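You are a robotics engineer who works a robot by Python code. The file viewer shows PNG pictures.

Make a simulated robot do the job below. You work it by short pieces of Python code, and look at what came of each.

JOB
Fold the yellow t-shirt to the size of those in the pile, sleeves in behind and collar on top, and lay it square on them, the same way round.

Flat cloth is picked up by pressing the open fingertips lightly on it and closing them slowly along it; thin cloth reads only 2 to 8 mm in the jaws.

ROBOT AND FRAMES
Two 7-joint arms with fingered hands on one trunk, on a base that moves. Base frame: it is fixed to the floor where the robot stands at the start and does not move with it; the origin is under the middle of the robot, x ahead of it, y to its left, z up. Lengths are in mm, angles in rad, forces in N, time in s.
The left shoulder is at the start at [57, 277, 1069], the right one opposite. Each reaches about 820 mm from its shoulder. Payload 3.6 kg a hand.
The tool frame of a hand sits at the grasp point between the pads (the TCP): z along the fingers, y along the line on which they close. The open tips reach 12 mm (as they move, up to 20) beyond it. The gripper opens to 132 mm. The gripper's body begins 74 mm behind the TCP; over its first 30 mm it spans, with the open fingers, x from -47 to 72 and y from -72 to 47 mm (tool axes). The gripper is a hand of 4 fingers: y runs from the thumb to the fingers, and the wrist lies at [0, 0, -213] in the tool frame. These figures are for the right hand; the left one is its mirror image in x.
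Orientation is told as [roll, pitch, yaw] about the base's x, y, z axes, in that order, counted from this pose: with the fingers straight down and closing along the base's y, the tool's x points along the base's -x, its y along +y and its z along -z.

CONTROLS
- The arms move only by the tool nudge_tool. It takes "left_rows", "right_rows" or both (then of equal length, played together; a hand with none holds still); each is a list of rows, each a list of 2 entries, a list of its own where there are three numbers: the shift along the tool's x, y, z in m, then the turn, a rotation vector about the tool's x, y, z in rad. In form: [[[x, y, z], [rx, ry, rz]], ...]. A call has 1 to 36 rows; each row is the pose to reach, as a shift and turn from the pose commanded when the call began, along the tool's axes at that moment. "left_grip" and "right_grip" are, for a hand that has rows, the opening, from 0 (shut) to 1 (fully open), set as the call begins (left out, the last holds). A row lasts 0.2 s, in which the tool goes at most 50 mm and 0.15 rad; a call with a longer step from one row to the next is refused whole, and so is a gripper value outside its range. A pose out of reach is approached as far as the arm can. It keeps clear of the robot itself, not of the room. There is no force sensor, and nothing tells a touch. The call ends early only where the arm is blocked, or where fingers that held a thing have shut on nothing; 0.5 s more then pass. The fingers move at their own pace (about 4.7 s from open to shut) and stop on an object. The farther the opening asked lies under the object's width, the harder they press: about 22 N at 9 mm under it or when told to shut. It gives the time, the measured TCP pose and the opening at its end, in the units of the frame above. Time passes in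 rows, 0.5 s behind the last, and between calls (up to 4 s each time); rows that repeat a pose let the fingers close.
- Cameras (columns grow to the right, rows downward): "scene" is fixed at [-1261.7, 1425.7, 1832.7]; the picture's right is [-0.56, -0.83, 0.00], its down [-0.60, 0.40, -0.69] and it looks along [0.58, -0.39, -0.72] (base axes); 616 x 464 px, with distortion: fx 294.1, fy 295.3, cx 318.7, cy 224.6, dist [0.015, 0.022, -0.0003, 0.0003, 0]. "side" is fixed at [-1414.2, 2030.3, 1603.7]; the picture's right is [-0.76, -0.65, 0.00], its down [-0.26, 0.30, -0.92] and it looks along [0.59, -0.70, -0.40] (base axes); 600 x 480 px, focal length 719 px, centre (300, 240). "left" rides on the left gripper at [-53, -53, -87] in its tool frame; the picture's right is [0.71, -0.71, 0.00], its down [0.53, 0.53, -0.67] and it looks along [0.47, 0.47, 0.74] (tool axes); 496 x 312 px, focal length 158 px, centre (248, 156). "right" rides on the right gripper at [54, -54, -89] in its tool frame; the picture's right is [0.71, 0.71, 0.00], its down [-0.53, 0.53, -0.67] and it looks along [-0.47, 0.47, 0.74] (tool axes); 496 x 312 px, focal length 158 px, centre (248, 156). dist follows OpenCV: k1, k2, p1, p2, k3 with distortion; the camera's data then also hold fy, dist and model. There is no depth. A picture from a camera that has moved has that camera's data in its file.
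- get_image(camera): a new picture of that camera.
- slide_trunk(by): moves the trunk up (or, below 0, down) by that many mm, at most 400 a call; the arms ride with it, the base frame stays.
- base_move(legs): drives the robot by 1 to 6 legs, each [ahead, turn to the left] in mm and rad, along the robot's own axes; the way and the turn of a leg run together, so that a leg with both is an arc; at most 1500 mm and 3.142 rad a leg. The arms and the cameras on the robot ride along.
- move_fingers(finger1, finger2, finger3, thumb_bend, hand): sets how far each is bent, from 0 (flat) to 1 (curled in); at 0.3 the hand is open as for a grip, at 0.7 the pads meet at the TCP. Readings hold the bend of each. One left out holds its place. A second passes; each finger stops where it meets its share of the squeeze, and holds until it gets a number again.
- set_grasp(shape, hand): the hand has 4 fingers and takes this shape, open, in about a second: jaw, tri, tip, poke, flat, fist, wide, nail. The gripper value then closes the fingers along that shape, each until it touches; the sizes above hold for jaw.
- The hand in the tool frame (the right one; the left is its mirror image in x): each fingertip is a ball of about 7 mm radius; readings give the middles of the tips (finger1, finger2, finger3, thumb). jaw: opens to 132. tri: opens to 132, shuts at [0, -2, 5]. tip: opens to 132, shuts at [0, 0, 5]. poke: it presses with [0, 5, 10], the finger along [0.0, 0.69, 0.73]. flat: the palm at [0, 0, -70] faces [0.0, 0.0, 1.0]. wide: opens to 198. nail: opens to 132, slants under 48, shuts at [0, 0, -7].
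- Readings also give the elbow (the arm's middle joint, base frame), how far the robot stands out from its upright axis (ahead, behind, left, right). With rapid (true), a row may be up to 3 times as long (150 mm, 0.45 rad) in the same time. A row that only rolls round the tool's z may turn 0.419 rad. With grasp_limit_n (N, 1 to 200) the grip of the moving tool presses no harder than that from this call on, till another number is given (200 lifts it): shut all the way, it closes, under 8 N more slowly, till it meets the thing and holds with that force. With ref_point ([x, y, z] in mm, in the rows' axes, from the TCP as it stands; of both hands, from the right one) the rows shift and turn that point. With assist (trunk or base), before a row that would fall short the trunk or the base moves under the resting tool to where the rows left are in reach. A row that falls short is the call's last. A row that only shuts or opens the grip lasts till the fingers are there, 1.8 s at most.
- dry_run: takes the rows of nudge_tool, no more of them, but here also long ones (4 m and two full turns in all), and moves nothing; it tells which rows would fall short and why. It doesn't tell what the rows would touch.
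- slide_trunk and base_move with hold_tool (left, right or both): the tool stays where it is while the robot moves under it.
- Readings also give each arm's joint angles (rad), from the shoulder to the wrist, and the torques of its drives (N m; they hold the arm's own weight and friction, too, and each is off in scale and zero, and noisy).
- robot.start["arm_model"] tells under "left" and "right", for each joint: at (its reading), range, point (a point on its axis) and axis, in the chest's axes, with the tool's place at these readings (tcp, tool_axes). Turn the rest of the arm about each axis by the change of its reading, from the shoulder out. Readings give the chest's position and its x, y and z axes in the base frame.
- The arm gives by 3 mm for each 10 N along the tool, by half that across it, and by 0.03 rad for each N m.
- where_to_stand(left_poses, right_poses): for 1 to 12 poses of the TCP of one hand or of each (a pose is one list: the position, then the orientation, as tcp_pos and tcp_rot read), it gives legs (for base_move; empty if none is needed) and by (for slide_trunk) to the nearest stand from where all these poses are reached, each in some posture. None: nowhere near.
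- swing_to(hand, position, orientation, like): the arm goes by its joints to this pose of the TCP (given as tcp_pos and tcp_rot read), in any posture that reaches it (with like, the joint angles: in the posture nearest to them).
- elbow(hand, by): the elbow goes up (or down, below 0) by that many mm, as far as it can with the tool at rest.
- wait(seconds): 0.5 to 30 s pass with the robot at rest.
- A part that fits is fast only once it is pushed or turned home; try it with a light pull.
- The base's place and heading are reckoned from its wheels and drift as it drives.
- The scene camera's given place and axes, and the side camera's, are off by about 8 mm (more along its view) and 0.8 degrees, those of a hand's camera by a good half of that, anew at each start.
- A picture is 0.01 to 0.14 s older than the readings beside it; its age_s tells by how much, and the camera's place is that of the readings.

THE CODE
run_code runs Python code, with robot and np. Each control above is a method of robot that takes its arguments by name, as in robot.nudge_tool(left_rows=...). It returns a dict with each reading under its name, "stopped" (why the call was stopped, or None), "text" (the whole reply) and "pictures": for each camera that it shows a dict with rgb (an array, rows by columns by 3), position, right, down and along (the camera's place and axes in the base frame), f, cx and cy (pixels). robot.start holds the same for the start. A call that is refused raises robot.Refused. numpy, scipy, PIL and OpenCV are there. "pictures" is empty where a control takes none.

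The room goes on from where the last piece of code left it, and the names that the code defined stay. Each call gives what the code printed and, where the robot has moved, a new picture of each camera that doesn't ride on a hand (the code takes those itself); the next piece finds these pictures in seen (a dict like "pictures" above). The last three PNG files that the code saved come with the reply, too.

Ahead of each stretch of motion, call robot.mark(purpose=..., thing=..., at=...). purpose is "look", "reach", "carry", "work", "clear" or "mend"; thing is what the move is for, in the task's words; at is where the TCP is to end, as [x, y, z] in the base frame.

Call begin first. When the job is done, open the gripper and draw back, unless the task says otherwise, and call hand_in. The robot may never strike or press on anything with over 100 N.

Request:
begin()

```text
The code runs in /workdir/runs/start0.
clock: 0.0
left_tcp_pos: [411.0, 313.1, 962.3]
left_tcp_rot: [0.0, -0.004, -0.005]
left_grip_width: 131.8
left_shape: jaw
left_bend: [0.3, 0.3, 0.3, 0.3]
left_fingertips: [[-73.0, 0.0, 5.5], [0.5, 73.4, 4.8], [72.8, 0.2, 5.0], [0.3, -73.1, 4.3]]
left_joint angles: [1.461, 1.4, -1.035, 2.014, -1.307, 1.696, -0.599]
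left_joint torques: [10.22, 4.44, 4.9, -1.66, 0.01, -0.03, -0.03]
left_elbow: [225.8, 533.0, 1132.8]
right_tcp_pos: [476.1, -79.8, 996.2]
right_tcp_rot: [-0.005, 0.004, -0.002]
right_grip_width: 131.8
right_shape: jaw
right_bend: [0.3, 0.3, 0.3, 0.3]
right_fingertips: [[72.0, -0.3, 4.6], [-0.1, 71.7, 5.1], [-72.3, 0.7, 5.4], [0.4, -72.7, 4.8]]
right_joint angles: [1.827, 0.681, -1.229, 1.485, 1.833, -1.717, -0.349]
right_joint torques: [12.74, 4.74, 6.09, -0.17, -0.16, -0.07, -0.04]
right_elbow: [352.0, -336.1, 1163.1]
trunk travel left (down, up): [-331.0, 345.0]
robot x, y, heading: [1.7, 1.7, -0.002]
stands out: [560.0, 250.0, 600.0, 400.0]
chest position: [16.6, 0.1, 1053.7]
chest axes: [[0.9972, 0.0, -0.075], [0.0, 1.0, 0.0], [0.075, 0.0, 0.9972]]
at 0 s; pictures: scene, side
```

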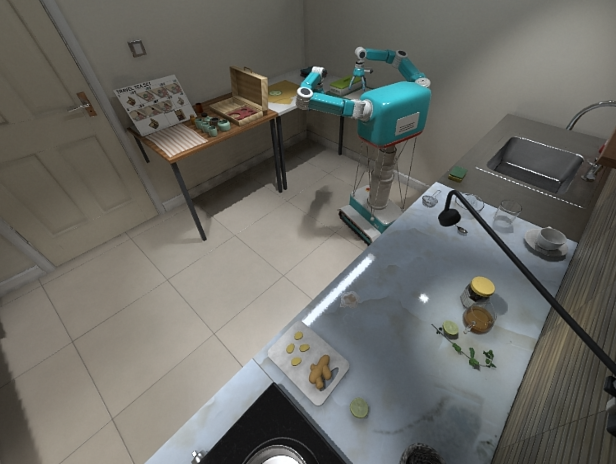

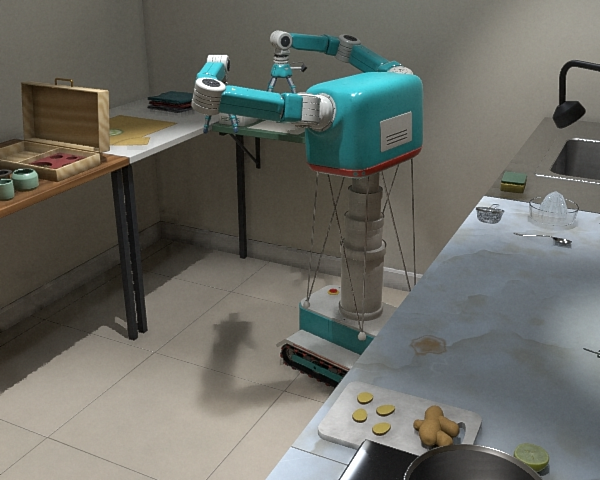

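```python
from PIL import Image
import cv2, json
print(robot.start.keys())
print(robot.start['arm_model'])
P={}
for c in ['scene','side','left','right']:
    r=robot.get_image(camera=c)
    p=r['pictures'][c]; P[c]=p
    print(c,{k:v for k,v in p.items() if k!='rgb'})
def save(a,name,s=1,box=None):
    im=Image.fromarray(a)
    if box: im=im.crop(box)
    im=im.resize((int(im.width*s),int(im.height*s)),Image.BICUBIC); im.save(name)
save(P['left']['rgb'],'l.png',2.5);save(P['right']['rgb'],'r.png',2.5)
a=Image.fromarray(P['scene']['rgb']).crop((220,40,400,140)).resize((1080,600),Image.BICUBIC)
b=Image.fromarray(P['side']['rgb']).crop((80,60,350,180)).resize((1080,480),Image.BICUBIC)
im=Image.new('RGB',(1080,1080));im.paste(a,(0,0));im.paste(b,(0,600));im.save('z.png')
```

```text
dict_keys(['stopped', 'text', 'clock', 'left_tcp_pos', 'left_tcp_rot', 'left_grip_width', 'left_shape', 'left_bend', 'left_fingertips', 'left_joint angles', 'left_joint torques', 'left_elbow', 'right_tcp_pos', 'right_tcp_rot', 'right_grip_width', 'right_shape', 'right_bend', 'right_fingertips', 'right_joint angles', 'right_joint torques', 'right_elbow', 'trunk travel left (down, up)', 'robot x, y, heading', 'stands out', 'chest position', 'chest axes', 'pictures', 'arm_model'])
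{'left': {'at': [1.46067, 1.39975, -1.03463, 2.01481, -1.30673, 1.69716, -0.59952], 'range': [[-1.15192, 2.96706], [-0.40143, 2.56563], [-2.56563, 2.56563], [0.03491, 2.51327], [-2.86234, 2.86234], [-2.00713, 2.00713], [-3.00197, 3.00197]], 'point': [[18.9, 214.5, 1.4], [38.8, 277.3, 18.6], [81.0, 358.3, 38.8], [203.3, 533.0, 94.5], [275.6, 473.8, 119.4], [382.2, 312.9, 152.5], [386.5, 312.9, 97.7]], 'axis': [[0.0003, -0.9553, -0.2956], [0.109, -0.2938, 0.9496], [-0.4508, -0.8661, -0.2162], [0.3589, 0.0459, -0.9323], [-0.5444, 0.8216, -0.1691], [0.8256, 0.5605, 0.0654], [-0.0787, -0.0003, 0.9969]], 'slides': [False, False, False, False, False, False, False], 'tcp': [399.0, 313.0, -59.7], 'tool_axes': [[-0.9969, 0.0045, -0.0787], [0.0044, 1.0, 0.0007], [0.0787, 0.0003, -0.9969]]}, 'right': {'at': [1.82736, 0.67981, -1.22801, 1.48493, 1.83329, -1.71671, -0.34872], 'range': [[-1.15192, 2.96706], [-0.40143, 2.56563], [-2.56563, 2.56563], [0.03491, 2.51327], [-2.86234, 2.86234], [-2.00713, 2.00713], [-3.00197, 3.00197]], 'point': [[18.9, -214.6, 1.4], [38.3, -275.2, 25.5], [122.3, -301.8, 56.9], [325.8, -336.1, 134.2], [381.5, -261.0, 158.9], [445.9, -78.9, 191.3], [449.9, -79.2, 136.4]], 'axis': [[-0.0003, -0.9554, 0.2955], [0.2547, -0.2858, -0.9238], [0.898, -0.2846, 0.3356], [-0.3605, -0.0385, 0.932], [0.3284, 0.9299, 0.1654], [0.9367, -0.3432, 0.0697], [0.0725, -0.0045, -0.9974]], 'slides': [False, False, False, False, False, False, False], 'tcp': [461.3, -79.9, -21.1], 'tool_axes': [[-0.9974, 0.0016, -0.0725], [0.0019, 1.0, -0.0044], [0.0725, -0.0045, -0.9974]]}}
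scene {'position': array([-1261.7,  1425.7,  1832.7]), 'right': array([-0.5588, -0.8293,  0.    ]), 'down': array([-0.5974,  0.4025, -0.6936]), 'along': array([ 0.5752, -0.3875, -0.7204]), 'f': 294.1, 'cx': 318.7, 'cy': 224.6, 'fy': 295.3, 'dist': array([ 0.015 ,  0.022 , -0.0003,  0.0003,  0.    ]), 'model': 'radial', 'age_s': 0.075}
side {'position': array([-1414.2,  2030.3,  1603.7]), 'right': array([-0.7618, -0.6479,  0.    ]), 'down': array([-0.258 ,  0.3034, -0.9173]), 'along': array([ 0.5943, -0.6987, -0.3983]), 'f': 718.8, 'cx': 300.0, 'cy': 240.0, 'age_s': 0.08}
left {'position': array([ 462.4,  259.2, 1050.9]), 'right': array([-0.7108, -0.7034, -0.0027]), 'down': array([-0.5251,  0.528 ,  0.6675]), 'along': array([-0.4681,  0.4759, -0.7447]), 'f': 158.3, 'cx': 248.0, 'cy': 156.0, 'age_s': 0.077}
right {'position': array([ 423. , -132.9, 1085.4]), 'right': array([-7.054e-01,  7.089e-01,  1.000e-04]), 'down': array([0.5296, 0.5271, 0.6647]), 'along': array([ 0.4711,  0.4689, -0.7471]), 'f': 158.3, 'cx': 248.0, 'cy': 156.0, 'age_s': 0.076}
at 0 s; pictures: l.png, r.png, z.png
```

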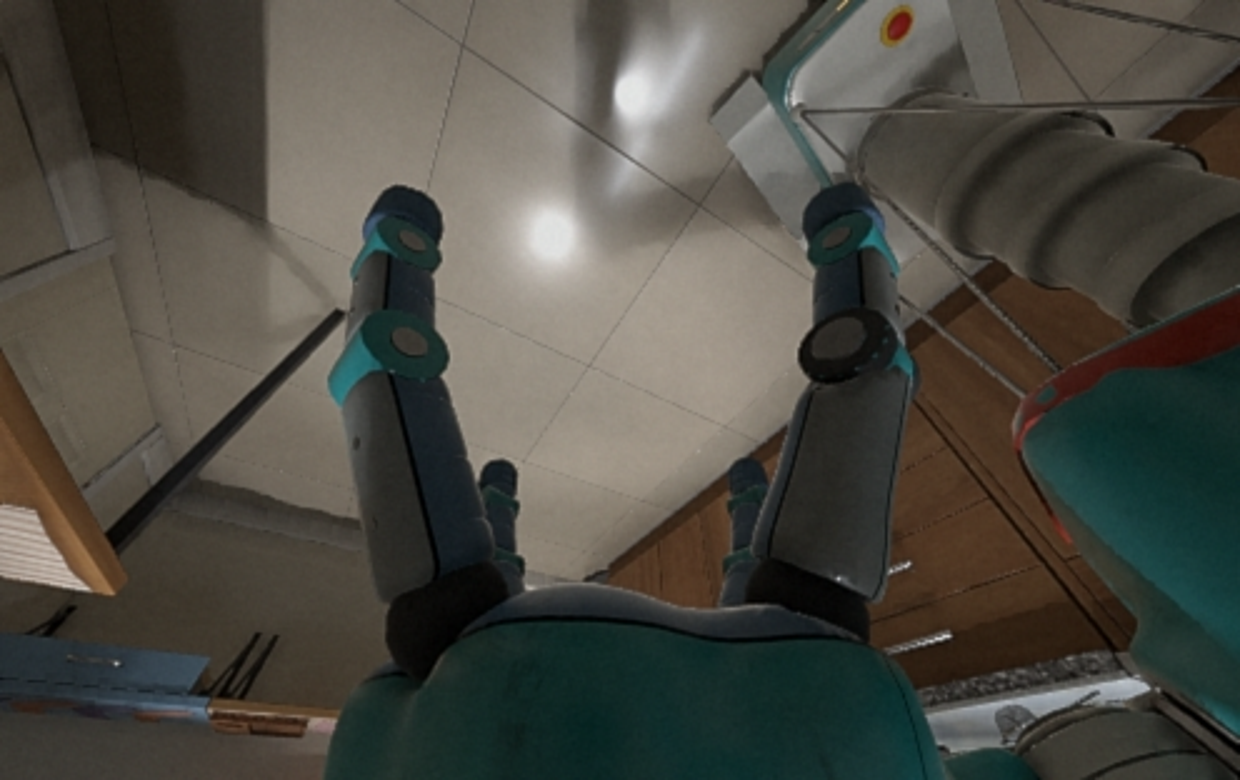

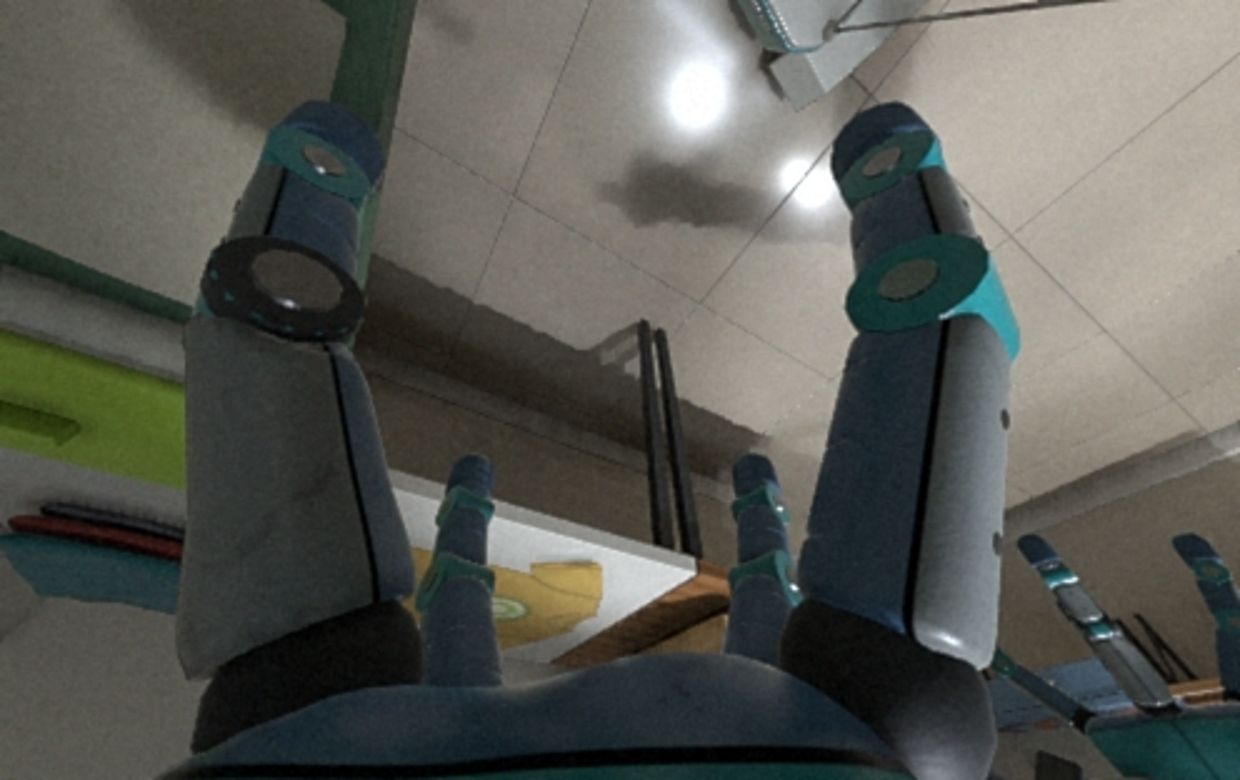

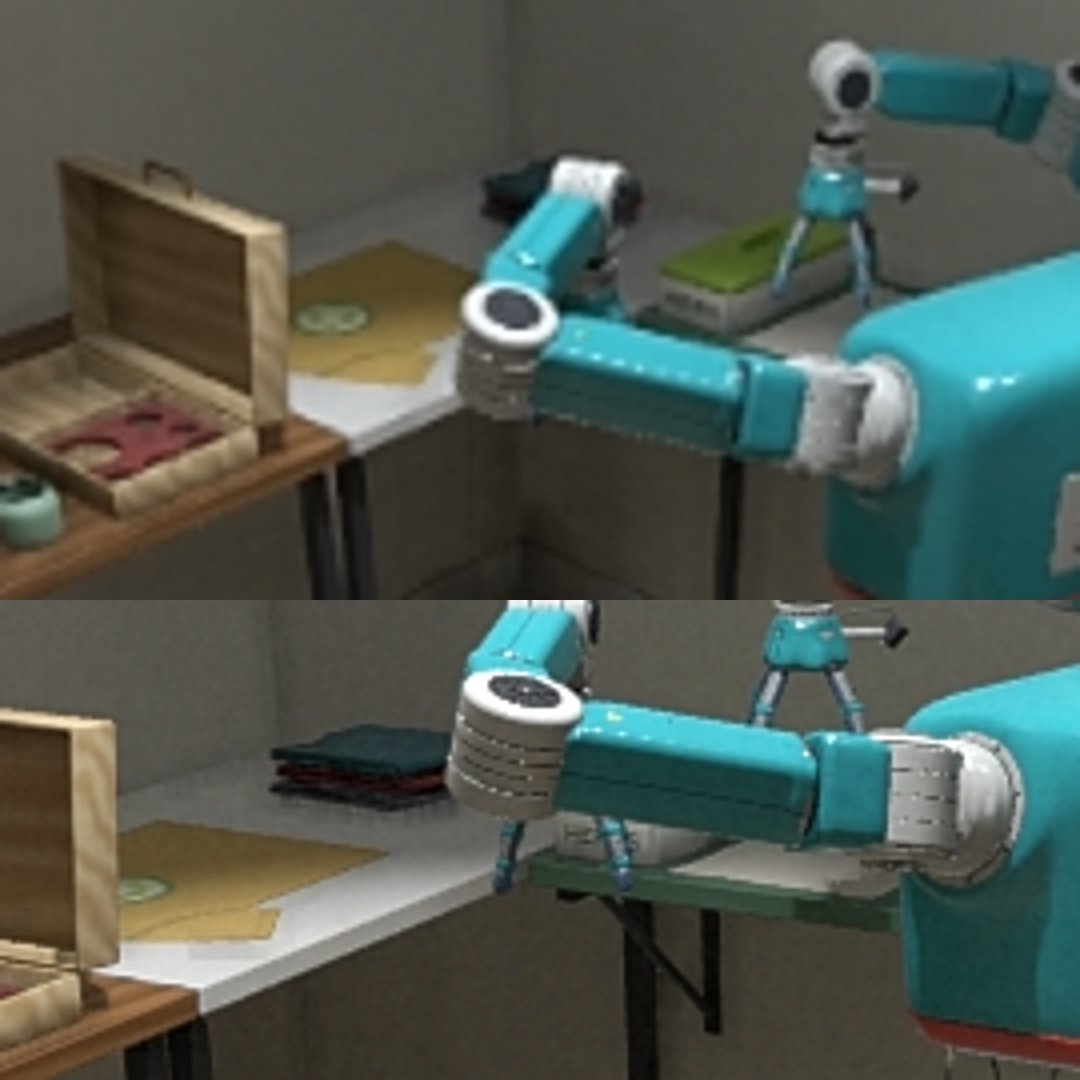

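```python
def ray(p,u,v):
    fy=p.get('fy',p['f'])
    if 'dist' in p:
        K=np.array([[p['f'],0,p['cx']],[0,fy,p['cy']],[0,0,1]])
        x,y=cv2.undistortPoints(np.array([[[u,v]]],float),K,np.array(p['dist']))[0,0]
    else: x=(u-p['cx'])/p['f'];y=(v-p['cy'])/fy
    d=x*np.array(p['right'])+y*np.array(p['down'])+np.array(p['along'])
    return np.array(p['position'],float),d/np.linalg.norm(d)
def tri(*obs):
    A=np.zeros((3,3));b=np.zeros(3)
    for o in obs:
        c,d=ray(*o);M=np.eye(3)-np.outer(d,d);A+=M;b+=M@c
    X=np.linalg.solve(A,b)
    return X.round(1),[round(float(np.linalg.norm(np.cross(X-ray(*o)[0],ray(*o)[1]))),1) for o in obs]
def onz(p,u,v,z):
    c,d=ray(p,u,v);return (c+d*(z-c[2])/d[2]).round(1)
def proj(p,X):
    X=np.asarray(X,float);d=X-p['position'];z=d@p['along'];x=d@p['right']/z;y=d@p['down']/z
    if 'dist' in p:
        k=p['dist'];r2=x*x+y*y;s=1+k[0]*r2+k[1]*r2*r2
        x,y=x*s+2*k[2]*x*y+k[3]*(r2+2*x*x),y*s+k[2]*(r2+2*y*y)+2*k[3]*x*y
    return np.stack([p['f']*x+p['cx'],p.get('fy',p['f'])*y+p['cy']],-1)
S=lambda x,y:(P['scene'],220+x/6,40+y/6)
D=lambda x,y:(P['side'],80+x/4,60+(y-600)/4)
Rr=lambda x,y:(P['right'],x/2.5,y/2.5)
print('corner',tri(S(350,440),D(200,990),Rr(696,560)))
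print('sleeve',tri(S(422,385),D(272,938),Rr(601,563)))
print('sleeve2',tri(S(436,354),D(279,909),Rr(531,563)))
print('hem far',tri(S(390,240),D(158,820)))
print('logo',tri(S(332,318),D(140,888),Rr(503,608)))
print('pile',tri(S(484,182),D(273,750)))
for z in (760,780,800):
  print(z,[onz(*D(*q),z) for q in [(200,990),(520,865),(272,938),(279,909),(387,853),(158,820),(140,888),(273,795),(370,808),(440,800),(275,752),(120,795)]])
```

```text
corner (array([799.4, 428. , 775. ]), [21.6, 20.7, 2.9])
sleeve (array([873.1, 280.5, 789.4]), [27.5, 13.1, 14.5])
sleeve2 (array([955.8, 206.8, 787. ]), [28.8, 14.8, 14.2])
hem far (array([1255.2,  119. ,  817.3]), [22.1, 22.1])
logo (array([1122.2,  270.5,  794.8]), [28.6, 14.0, 15.8])
pile (array([1253.3,  -48.7,  868.2]), [23.3, 23.3])
760 [array([901. , 359.4, 760. ]), array([1020.6, -188.1,  760. ]), array([996. , 192.9, 760. ]), array([1081.8,  114.6,  760. ]), array([1180.9, -125. ,  760. ]), array([1520.1,  -50. ,  760. ]), array([1271.4,  159.6,  760. ]), array([1518.4, -226.3,  760. ]), array([1370.1, -260. ,  760. ]), array([1336. , -345.5,  760. ]), array([1716.6, -388.3,  760. ]), array([1666.5, -100.3,  760. ])]
780 [array([846.2, 399. , 780. ]), array([ 962.9, -135.5,  780. ]), array([938.9, 236.4, 780. ]), array([1022.7,  160. ,  780. ]), array([1119.3,  -73.9,  780. ]), array([ 1.4506e+03, -7.0000e-01,  7.8000e+02]), array([1207.8,  204. ,  780. ]), array([1448.8, -172.8,  780. ]), array([1304.1, -205.7,  780. ]), array([1270.8, -289.2,  780. ]), array([1642.4, -330.9,  780. ]), array([1593.5,  -49.8,  780. ])]
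800 [array([791.3, 438.7, 800. ]), array([905.1, -82.9, 800. ]), array([881.7, 280. , 800. ]), array([963.5, 205.4, 800. ]), array([1057.8,  -22.8,  800. ]), array([1381. ,   48.6,  800. ]), array([1144.1,  248.3,  800. ]), array([1379.3, -119.3,  800. ]), array([1238.1, -151.4,  800. ]), array([1205.6, -232.9,  800. ]), array([1568.2, -273.6,  800. ]), array([1.5205e+03, 8.0000e-01, 8.0000e+02])]
at 0 s; pictures: none, as the robot has not moved
```

```python
save(P['side']['rgb'],'a.png',3.5,(60,60,400,360))
save(P['scene']['rgb'],'b.png',5,(200,40,440,260))
save(P['right']['rgb'],'c.png',4,(0,0,310,312))
```

```text
at 0 s; pictures: a.png, b.png, c.png
```

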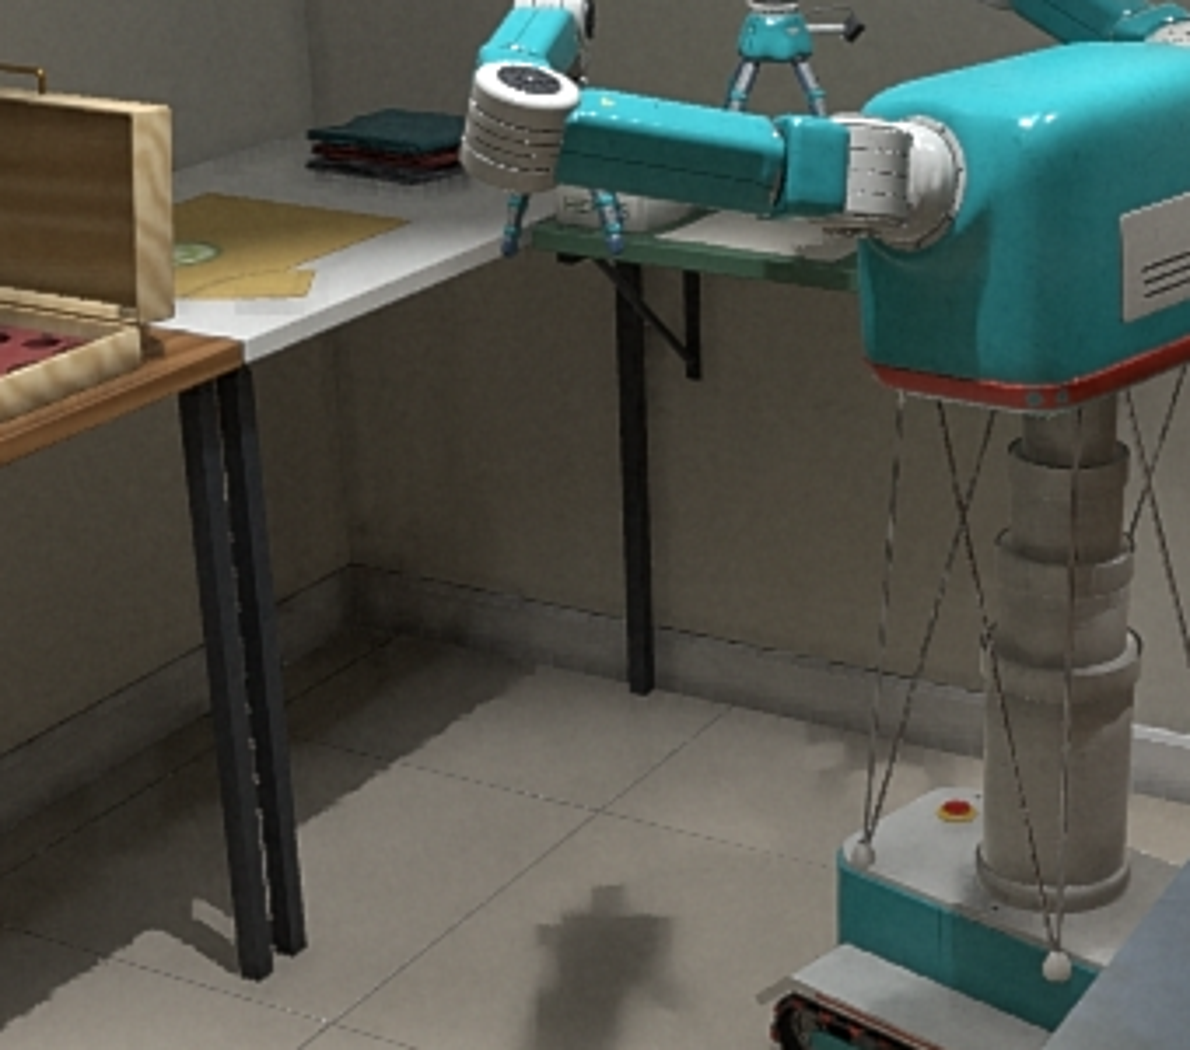

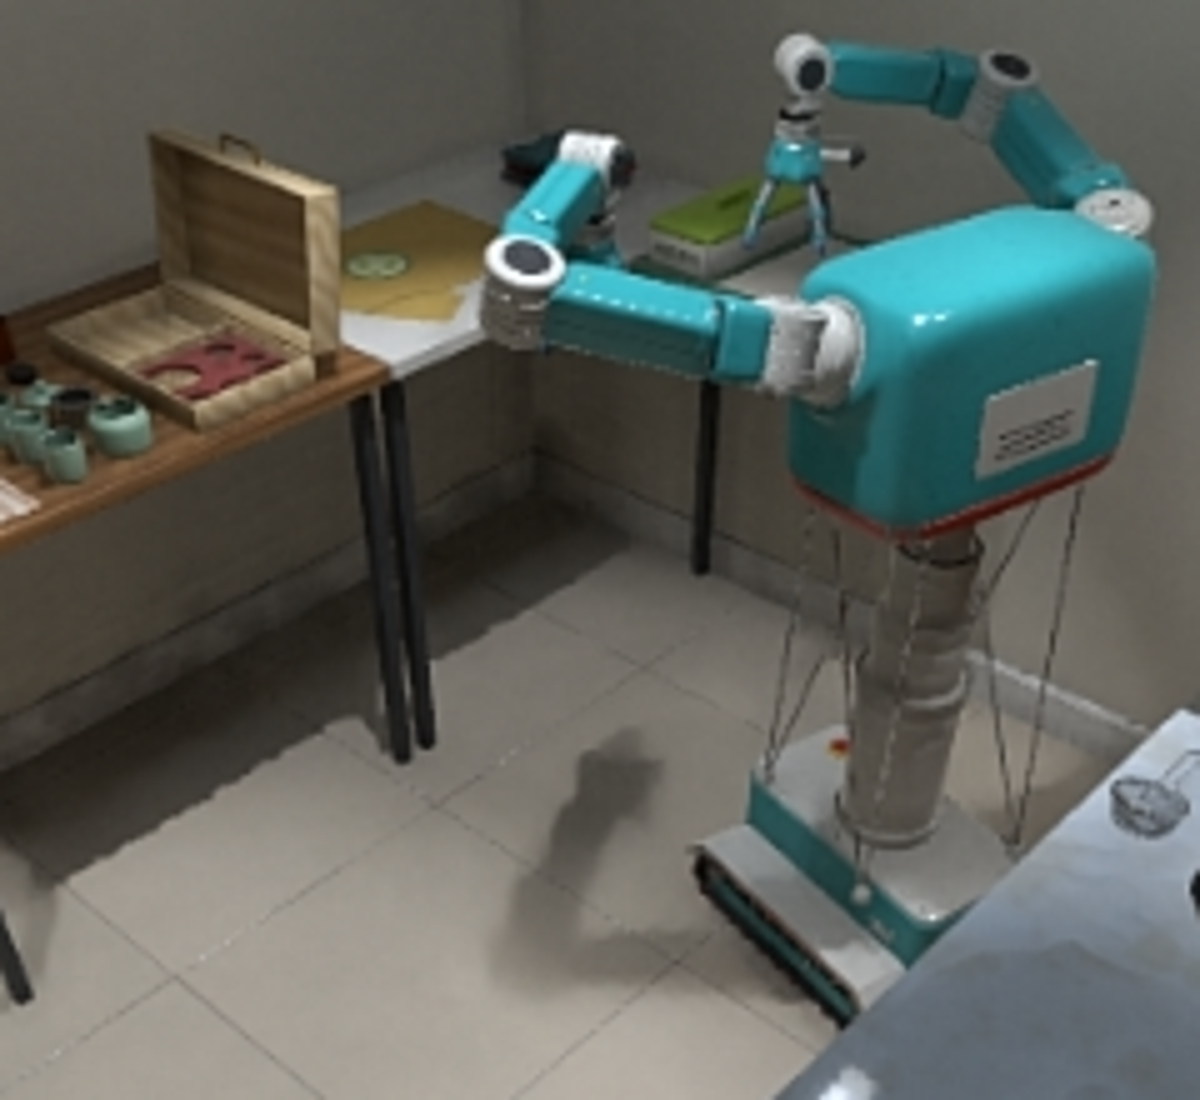

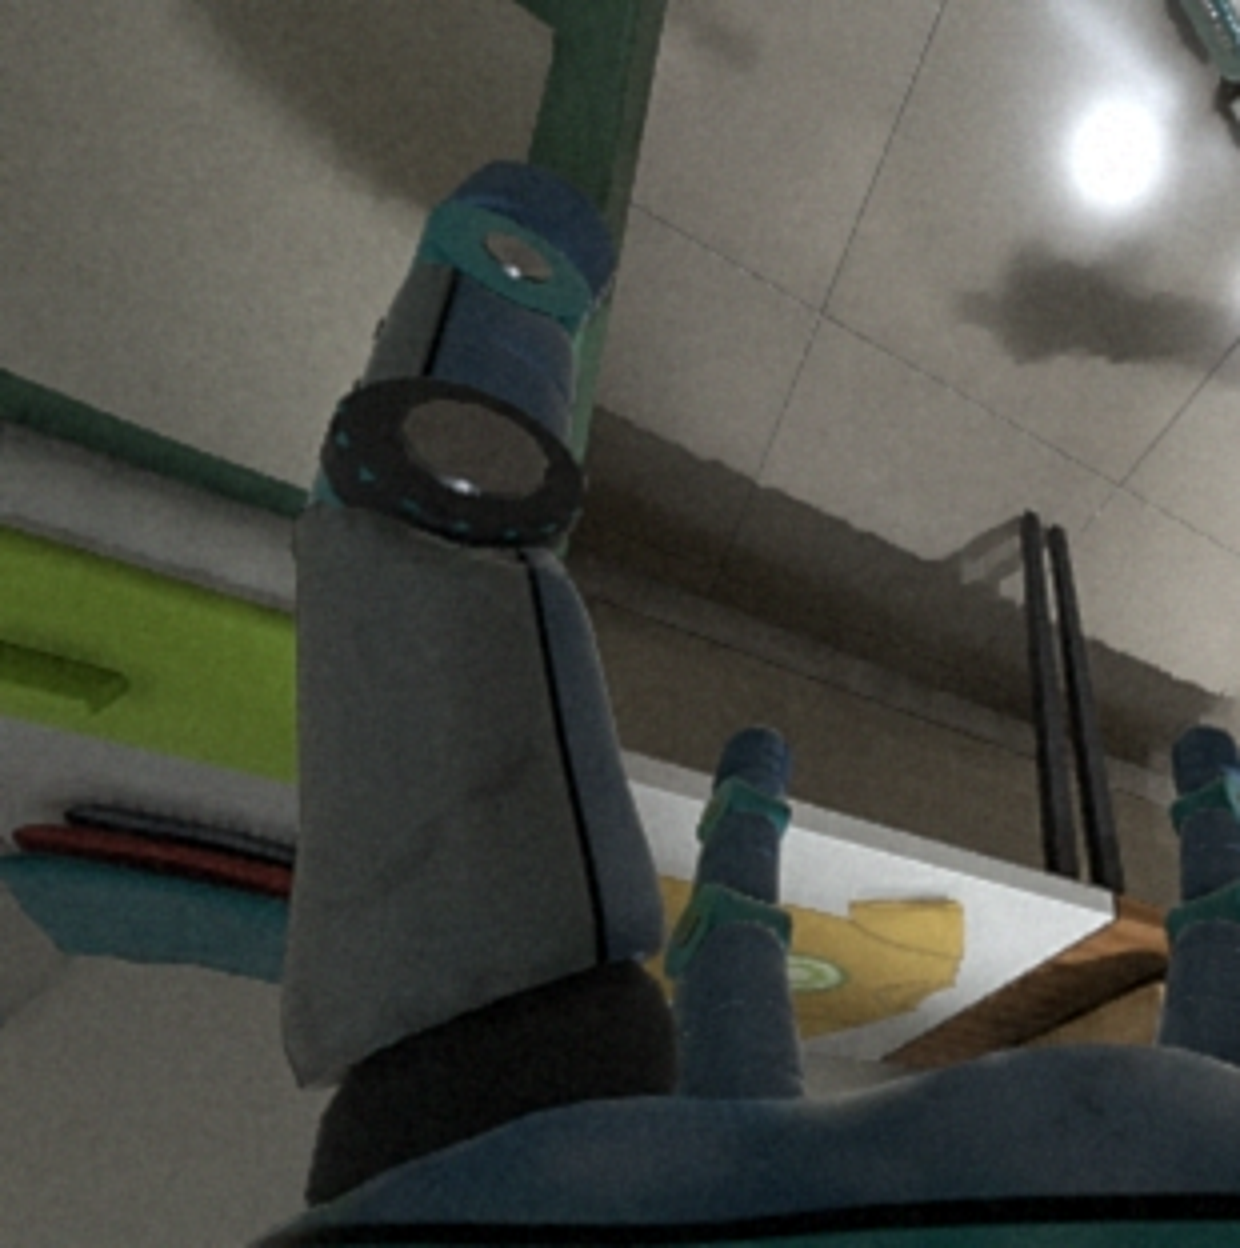

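```python
A=lambda x,y:(P['side'],60+x/3.5,60+y/3.5)
B=lambda x,y:(P['scene'],200+x/5,40+y/5)
C=lambda x,y:(P['right'],x/4,y/4)
print('legs floor side',[onz(*A(*q),0) for q in [(290,953),(255,980),(642,693),(350,640),(600,812),(328,1022),(730,708)]])
print('legs floor scene',[onz(*B(*q),0) for q in [(427,748),(402,763),(702,573),(535,490),(642,668),(435,803),(175,977),(680,960)]])
print('right',[onz(*C(*q),0) for q in [(1030,512),(1057,527),(823,315),(1118,485)]])
print('shelf corner',tri(A(533,226),B(632,258)))
print('box corner',tri(A(560,222),B(651,255)))
for z in (840,860,880,900):
    print(z,[onz(*A(*q),z) for q in [(533,226),(855,263)]],[onz(*C(*q),z) for q in [(645,0),(590,330),(0,375),(300,490)]])
for z in (770,785,800):
    print(z,[onz(*C(*q),z) for q in [(1114,915),(625,778),(885,1060),(962,903),(850,903),(665,878),(810,972),(65,815)]])
```

```text
legs floor side [array([847.2, 420.3,   0. ]), array([828.7, 487.8,   0. ]), array([1051.8, -406.5,    0. ]), array([1544.9, -249.1,   -0. ]), array([823.3, -92.1,   0. ]), array([687. , 490.8,   0. ]), array([ 914.3, -453.6,    0. ])]
legs floor scene [array([774.8, 445.6,   0. ]), array([762.3, 507.9,  -0. ]), array([ 964. , -366.5,    0. ]), array([1474.2, -247.7,    0. ]), array([751.6, -51.9,  -0. ]), array([625.9, 512.6,   0. ]), array([ 488.6, 1088.9,    0. ]), array([ 48.3, 367. ,   0. ])]
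right [array([843.6, 392.1,   0. ]), array([829. , 456.4,   0. ]), array([ 829.1, -110.1,    0. ]), array([683.7, 467.8,   0. ])]
shelf corner (array([830.9, -47.3, 815.4]), [17.7, 17.7])
box corner (array([814.8, -76.4, 818.3]), [16.5, 16.5])
840 [array([803. ,  -3.3, 840. ]), array([ 397.4, -126.1,  840. ])] [array([ 481.8, -209.7,  840. ]), array([ 579.4, -185.4,  840. ]), array([ 755.8, -339.5,  840. ]), array([ 735.3, -248.3,  840. ])]
860 [array([744.9,  49.9, 860. ]), array([350. , -69.7, 860. ])] [array([ 477. , -203.5,  860. ]), array([ 566.7, -181.1,  860. ]), array([ 728.7, -322.6,  860. ]), array([ 709.8, -238.9,  860. ])]
880 [array([686.9, 103.2, 880. ]), array([302.5, -13.2, 880. ])] [array([ 472.2, -197.2,  880. ]), array([ 553.9, -176.8,  880. ]), array([ 701.6, -305.8,  880. ]), array([ 684.4, -229.5,  880. ])]
900 [array([628.8, 156.5, 900. ]), array([255.1,  43.3, 900. ])] [array([ 467.4, -190.9,  900. ]), array([ 541.2, -172.6,  900. ]), array([ 674.4, -289. ,  900. ]), array([ 658.9, -220.1,  900. ])]
770 [array([836.2, 472.6, 770. ]), array([966.4, -32.6, 770. ]), array([1463.7,  643. ,  770. ]), array([935.4, 330.6, 770. ]), array([1022. ,  243.6,  770. ]), array([1110.8,   73.4,  770. ]), array([1220.1,  325.4,  770. ]), array([1382.7, -369.4,  770. ])]
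785 [array([816.6, 443.8, 785. ]), array([940.6, -37.4, 785. ]), array([1414.2,  606.1,  785. ]), array([911. , 308.6, 785. ]), array([993.5, 225.7, 785. ]), array([1078.1,   63.6,  785. ]), array([1182.2,  303.6,  785. ]), array([1337. , -358.1,  785. ])]
800 [array([796.9, 415. , 800. ]), array([914.7, -42.1, 800. ]), array([1364.7,  569.2,  800. ]), array([886.6, 286.5, 800. ]), array([965. , 207.7, 800. ]), array([1045.4,   53.7,  800. ]), array([1144.3,  281.8,  800. ]), array([1291.4, -346.9,  800. ])]
at 0 s; pictures: none, as the robot has not moved
```

```python
TH=0.245
U=np.array([np.cos(TH),np.sin(TH),0]);W=np.array([-np.sin(TH),np.cos(TH),0]);Z=np.array([0,0,1.])
RM=np.stack([U,W,Z],1)
def room(X): return (np.asarray(X,float)@RM).round(1)
def base(q): return np.asarray(q,float)@RM.T
print('chest bottom front-left',tri(A(872,380),B(797,495)))
print('chest bottom back-left',tri(A(1040,410),B(895,542)))
print('cable low front-left',tri(A(862,852),B(765,775)),tri(A(1057,965),B(862,893)))
print('cable top',tri(A(902,395),B(812,512)))
print('track front-left',tri(A(765,997),B(690,850)))
print('box top',room(tri(B(652,222),C(330,790))[0]))
for n,q in dict(pile1=A(308,132),pile2=A(375,110),pile3=A(415,152)).items(): print(n,[room(onz(*q,z)) for z in (830,850,870)])
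for n,q in dict(p1=C(0,858),p2=C(65,955),p3=C(285,895)).items(): print(n,[room(onz(*q,z)) for z in (830,850,870)])
print(room([1544,-249,0]),room([1052,-406,0]),room([844,392,0]))
from scipy.spatial.transform import Rotation as Rot
R0=np.diag([-1.,1,-1])
def Rof(rpy): return Rot.from_euler('xyz',rpy).as_matrix()@R0
def rpyof(R): return Rot.from_matrix(R@R0.T).as_euler('xyz')
st=robot.start
def mk(**k): return k
# reach probes
for uu,ww in [(1450,50),(1400,-330),(1300,-520)]:
    p=list(base([uu,ww,790]))+[0,0,TH]
    for h in ('left','right'):
        try:
            r=robot.where_to_stand(**{h+'_poses':[p]});print(uu,ww,h,r['text'][:200].replace('\n',' | '))
        except Exception as e: print(e)
```

```text
chest bottom front-left (array([ 17.3, 271.6, 864.7]), [21.7, 21.7])
chest bottom back-left (array([-156.1,  253.8,  872.9]), [12.9, 12.9])
cable low front-left (array([ 95.4, 196.2, 304.8]), [16.6, 16.6]) (array([-191.7,  239.8,  298.6]), [14.6, 14.6])
cable top (array([-22.4, 277.6, 860.8]), [20.1, 20.1])
track front-left (array([151. , 294.1, 148.2]), [15.6, 15.6])
box top [ 877.9 -409.8  826.9]
pile1 [array([1375.2, -539.1,  830. ]), array([1317. , -465.3,  850. ]), array([1258.6, -391.6,  870. ])]
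pile2 [array([1379.1, -704. ,  830. ]), array([1320.7, -626. ,  850. ]), array([1262.4, -548.1,  870. ])]
pile3 [array([1165.3, -501.5,  830. ]), array([1112.5, -428.9,  850. ]), array([1059.6, -356. ,  870. ])]
p1 [array([1198.2, -671.1,  830. ]), array([1133.9, -636.7,  850. ]), array([1069.8, -602.3,  870. ])]
p2 [array([1436.3, -689.3,  830. ]), array([1353.4, -653.5,  850. ]), array([1270.5, -617.6,  870. ])]
p3 [array([1160.4, -482.4,  830. ]), array([1099.2, -462.7,  850. ]), array([1037.9, -443.1,  870. ])]
[1437.5 -616.1    0. ] [ 922.1 -649.     0. ] [913.9 175.6   0. ]
1450 50 left legs: [[0.0, 0.099], [753.7, 0.0], [0.0, -0.623]] | by: 0.0
1450 50 right legs: [[0.0, 0.099], [753.7, 0.0], [0.0, 1.471]] | by: 0.0
1400 -330 left legs: [[750.0, 0.0], [0.0, -1.047]] | by: 0.0
1400 -330 right legs: [[0.0, 0.099], [753.7, 0.0], [0.0, 0.948]] | by: 0.0
1300 -520 left legs: [[750.0, 0.0], [0.0, -1.047]] | by: 0.0
1300 -520 right legs: [[825.0, 0.0], [0.0, 0.262]] | by: 100.0
at 0 s; pictures: scene, side
```

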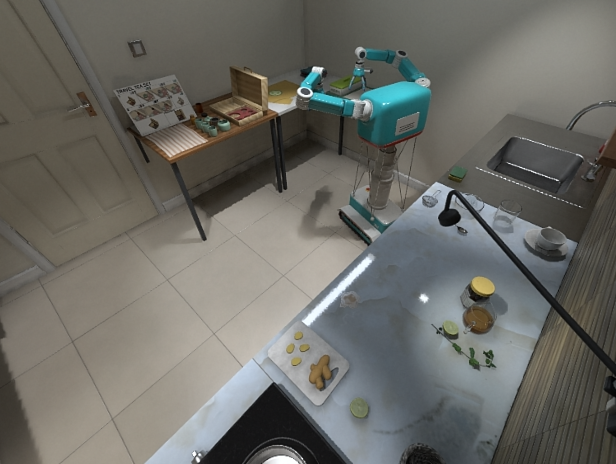

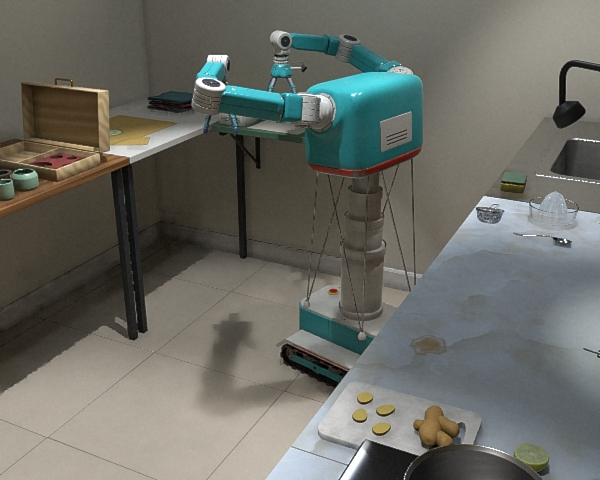

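```python
print('lid near top',room(tri(A(168,105),B(338,186))[0]),'far top',room(tri((P['side'],22,82),B(150,133))[0]),'handle',room(tri(A(40,68),B(258,150))[0]))
print('lid near bottom',room(tri(A(172,316),B(338,345))[0]))
print('table corner same method',room(tri(A(243,343),B(392,365))[0]))
AM=st['arm_model']
def fk(h,q):
    m=AM[h];R=np.eye(3);t=np.zeros(3);pts=[];axs=[]
    for i in range(7):
        p=np.array(m['point'][i]);a=np.array(m['axis'][i]);a=a/np.linalg.norm(a)
        pts.append(R@p+t);axs.append(R@a)
        Ri=Rot.from_rotvec(a*(q[i]-m['at'][i])).as_matrix()
        t=t+R@(p-Ri@p);R=R@Ri
    return R@np.array(m['tcp'])+t,R@np.array(m['tool_axes']).T,np.array(pts),np.array(axs)
for h in ('left','right'):
    p,R,pts,_=fk(h,AM[h]['at']);print(np.linalg.norm(pts[3]-pts[1]),np.linalg.norm(pts[5]-pts[3]),np.linalg.norm(p-pts[5]))
    q=np.array(AM[h]['at']);
    for e in (0.04,0.3,0.6,1.0,2.0,2.5):
        q[3]=e;p,R,pts,_=fk(h,q);print(e,np.linalg.norm(pts[5]-pts[1]).round())
r=robot.dry_run(right_rows=[[[-0.1,0,0.2],[0,0,0]],[[-0.15,-0.2,0.2],[0,0,0]],[[-0.2,-0.2,0.2],[0,0,0]],[[-0.3,-0.2,0.2],[0,0,0]]]);print(r['text'])
```

```text
lid near top [ 870.7  303.2 1058.3] far top [1219.1  367.5 1065.9] handle [ 999.2  339.7 1088. ]
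lid near bottom [852.6 352.8 851.8]
table corner same method [822.8 279.3 805.9]
313.37445652126786 289.50512948823547 212.86401762627708
0.04 601.0
0.3 602.0
0.6 591.0
1.0 555.0
2.0 374.0
2.5 246.0
313.33807620523874 289.5449187949946 212.9599023290535
0.04 601.0
0.3 602.0
0.6 591.0
1.0 555.0
2.0 374.0
2.5 246.0
right hand would fall short: row 3, 4 (row 3: the arm is stretched; short by 18.0 mm and 0.0 rad; no clear posture reaches the last pose from here; it does with the base 200.0 mm ahead and 0.0 to the left; with assist the robot looks for a place from which the rows are in reach)
right fingertips at the last pose, as now bent (base frame): [[702.0, -281.0, 793.0], [774.0, -209.0, 792.0], [846.0, -281.0, 793.0], [774.0, -354.0, 793.0]]
at 0 s; pictures: scene, side
```

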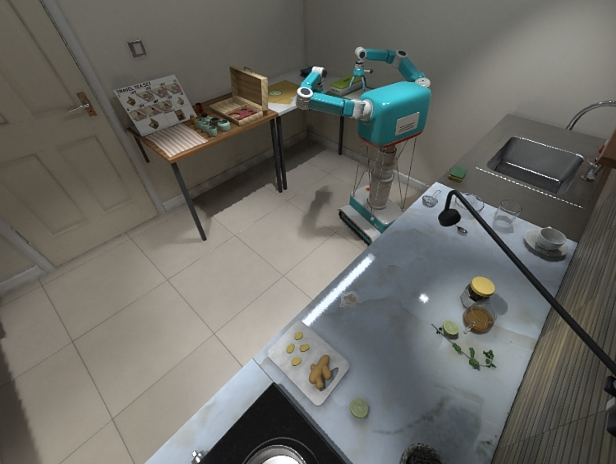

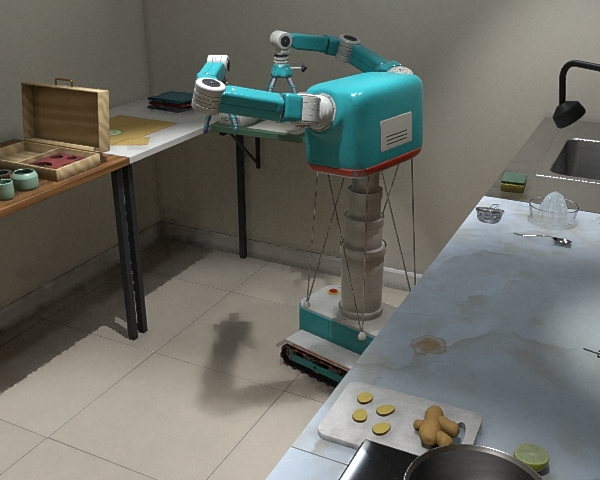

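```python
save(P['left']['rgb'],'a.png',5,(260,0,496,200))
save(P['right']['rgb'],'b.png',5,(260,0,496,120))
save(P['side']['rgb'],'c.png',4,(260,150,440,400))
```

```text
at 0 s; pictures: a.png, b.png, c.png
```

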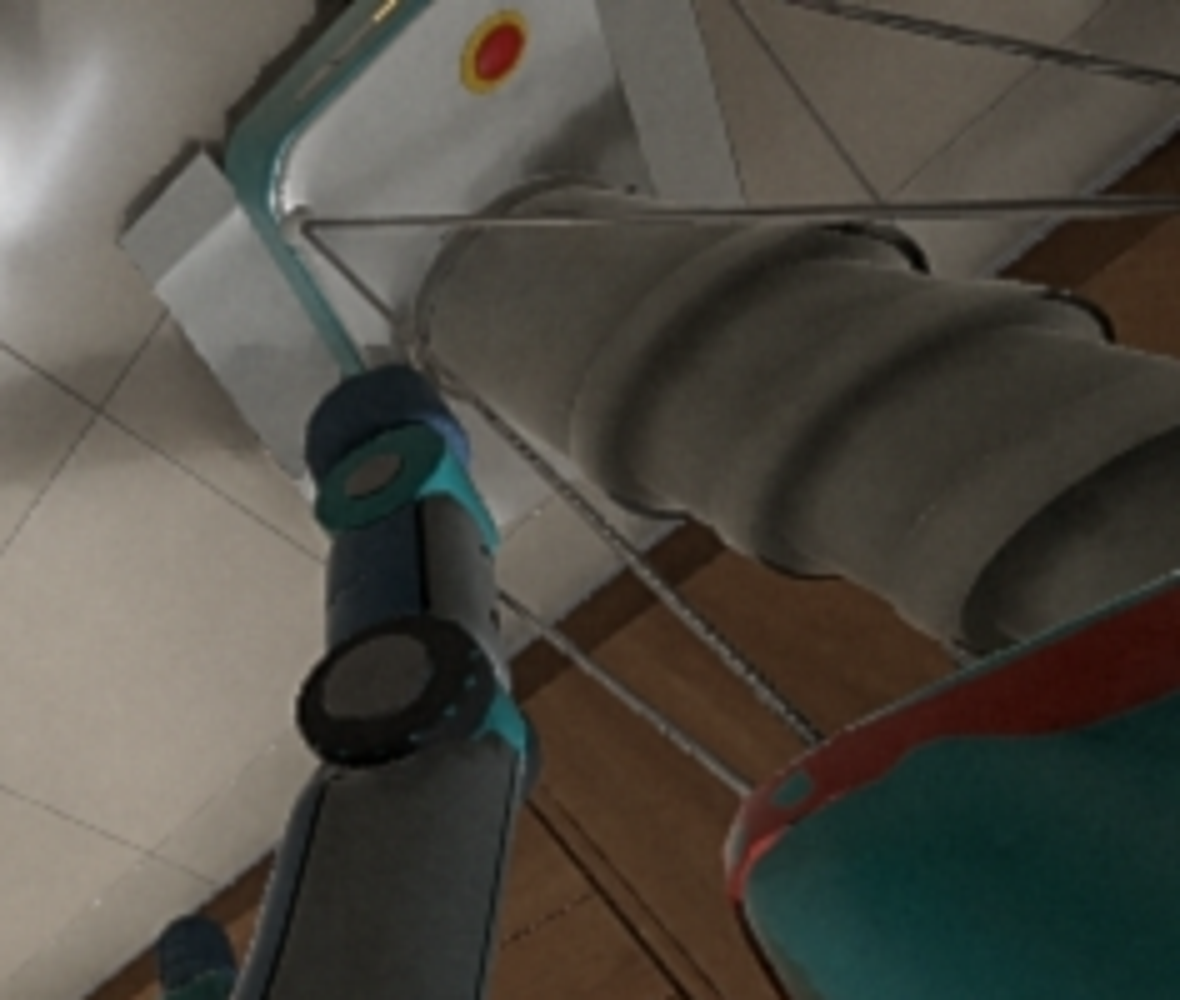

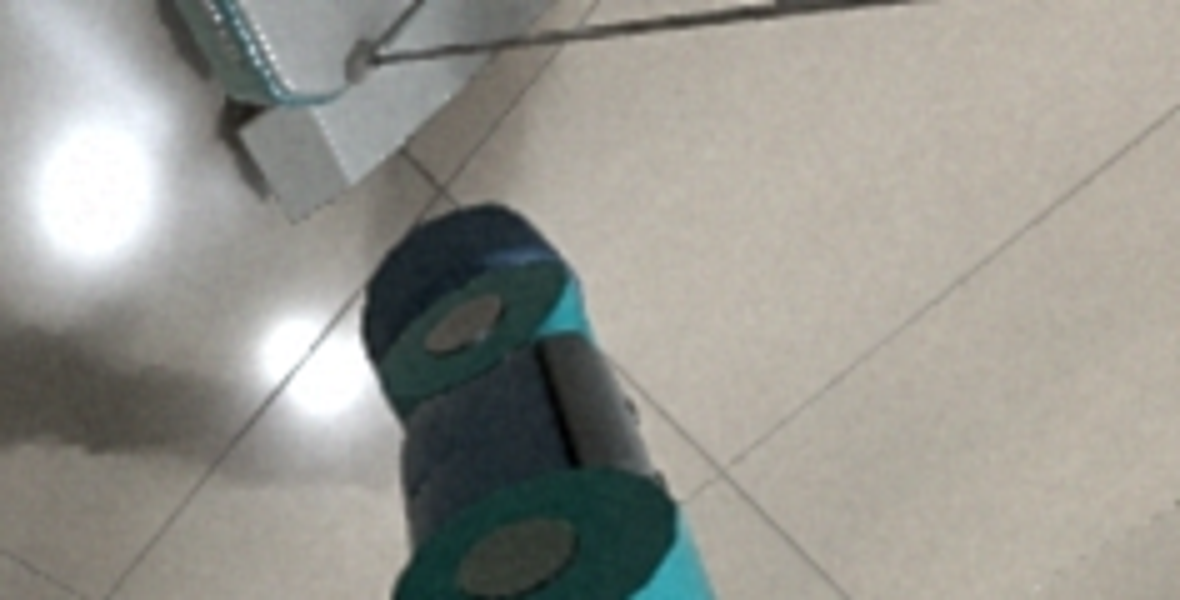

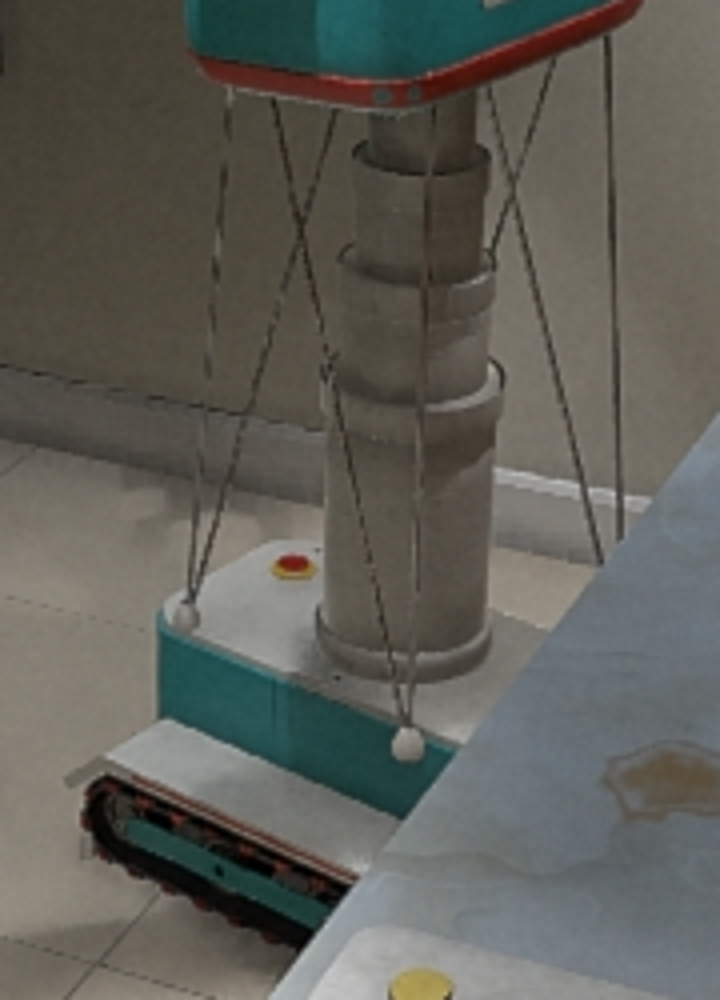

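```python
L5=lambda x,y:(P['left'],260+x/5,y/5)
R5=lambda x,y:(P['right'],260+x/5,y/5)
S4=lambda x,y:(P['side'],260+x/4,150+y/4)
print('fender',tri(L5(120,242),R5(295,222),S4(66,782)),tri(L5(120,242),R5(295,222)))
print('anchor',tri(L5(298,225),R5(362,62),S4(186,615)))
print('cable top', tri(L5(815,745),S4(276,100)),tri(L5(745,795),S4(435,110)))
for y in (180,200,220):
    c,d=ray(*S4(231,90));print(c+d*(y-c[1])/d[1])
```

```text
fender (array([243.4, 219.1,  78.6]), [5.7, 7.9, 4.8]) (array([234.5, 223. ,  44.2]), [1.2, 1.2])
anchor (array([182.8, 108.2, 240.6]), [9.3, 10.2, 4.8])
cable top (array([ 60.7, 148.7, 805.9]), [9.1, 9.1]) (array([-62.7, 132.6, 782.5]), [54.4, 54.4])
[ 78.89589715 180.         826.52526541]
[ 62.75693701 200.         834.92579218]
[ 46.61797687 220.         843.32631896]
at 0 s; pictures: none, as the robot has not moved
```

```python
from scipy.spatial.transform import Slerp
last=dict(robot.start); CMD={}
def upd(r,sync=False):
    global last
    last=r
    for h in ('left','right'):
        if sync or h not in CMD: CMD[h]=(np.array(r[h+'_tcp_pos'],float),Rof(r[h+'_tcp_rot']))
upd(robot.start,True)
def Rroom(yaw,tu=0,tw=0):
    # yaw about vertical in room frame (deg); tu: fingers lean toward +u, tw: toward +w
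    return RM@Rot.from_rotvec([np.radians(tw),-np.radians(tu),0]).as_matrix()@Rot.from_euler('z',yaw,degrees=True).as_matrix()@R0
def torows(h,poses):
    p0,Rc=CMD[h]
    return [[list(map(float,Rc.T@(p-p0)/1000)),list(map(float,Rot.from_matrix(Rc.T@R).as_rotvec()))] for p,R in poses]
def ease(n): 
    t=np.arange(1,n+1)/n; return 0.5*t+0.5*(3*t*t-2*t**3)
def line(a,b,n,e=True):
    s=ease(n) if e else np.arange(1,n+1)/n
    sl=Slerp([0,1],Rot.from_matrix([a[1],b[1]]))
    return [(a[0]+(b[0]-a[0])*t,sl(min(t,1)).as_matrix()) for t in s]
def show(r):
    print('t',r.get('clock'),'stopped',r['stopped'])
    for h in ('left','right'):
        print(h,room(r[h+'_tcp_pos']),'cmd',room(CMD[h][0]),'rot',np.round(np.degrees(np.array(r[h+'_tcp_rot'])-[0,0,TH]),1),'w',r[h+'_grip_width'],'elbow',room(r[h+'_elbow']),'q',np.round(r[h+'_joint angles'],2))
def go(left=None,right=None,dry=False,**k):
    a={}
    if left is not None:a['left_rows']=torows('left',left)
    if right is not None:a['right_rows']=torows('right',right)
    if dry:
        r=robot.dry_run(**a);print(r['text']);return r
    r=robot.nudge_tool(**a,**k)
    if left is not None:CMD['left']=left[-1]
    if right is not None:CMD['right']=right[-1]
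    upd(r,sync=bool(r['stopped']));show(r)
    if r['stopped']:print(r['text'])
    return r
LOG=[]
def snap(*cs):
    o={}
    for c in cs or ('left','right'):
        o[c]=robot.get_image(camera=c)['pictures'][c]
    LOG.append(o);return o
# planned stand
u0,w0,hd=735,-105,-0.04
Rb=Rot.from_euler('z',TH+hd).as_matrix();pb=base([u0,w0,100])
def rel(q,R): return (Rb.T@(base(q)-pb),Rb.T@R)
VL=rel([1230,-10,1130],Rroom(90,12,0));VR=rel([1150,-400,1110],Rroom(-90,0,0))
print(VL[0],VR[0])
def camof(h,pose):
    p,R=pose;s=-1 if h=='left' else 1
    c=np.array([-53,-53,-87.]) if h=='left' else np.array([54,-54,-89.])
    return dict(position=p+R@c,right=R@np.array([.707,.707*s,0]),down=R@np.array([-.528*s,.528,-.667]),along=R@np.array([-.47*s,.47,.747]),f=158.3,cx=248,cy=156)
pts=[[1035,-300,794],[1368,-300,794],[950,60,794],[1450,60,794],[1200,110,794],[1110,-430,850],[1330,-430,850],[1330,-640,850],[1110,-640,850]]
print(proj(camof('left',(base([1230,-10,1130]),Rroom(90,12,0))),base(pts)).round())
print(proj(camof('right',(base([1150,-400,1110]),Rroom(-90))),base(pts)).round())
l=line(CMD['left'],VL,16);r_=line(CMD['right'],VR,16)
go(l,r_,dry=True);
```

```text
[ 490.80506605  114.71873056 1030.        ] [ 426.46489785 -278.16845778 1010.        ]
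[[254. 182.]
 [330. 116.]
 [144. 143.]
 [277. -41.]
 [177.  52.]
 [295. 196.]
 [348. 157.]
 [370. 185.]
 [323. 216.]]
[[  241.   -49.]
 [  335.    98.]
 [  923. -1907.]
 [  554.   -13.]
 [  705.  -371.]
 [  222.    63.]
 [  289.   131.]
 [  235.   170.]
 [  171.   129.]]
every row is in reach
left fingertips at the last pose, as now bent (base frame): [[488.0, 188.0, 1026.0], [420.0, 112.0, 1011.0], [494.0, 42.0, 1026.0], [562.0, 118.0, 1042.0]]
right fingertips at the last pose, as now bent (base frame): [[423.0, -206.0, 1006.0], [497.0, -275.0, 1006.0], [428.0, -350.0, 1006.0], [352.0, -281.0, 1006.0]]
at 0 s; pictures: scene, side
```

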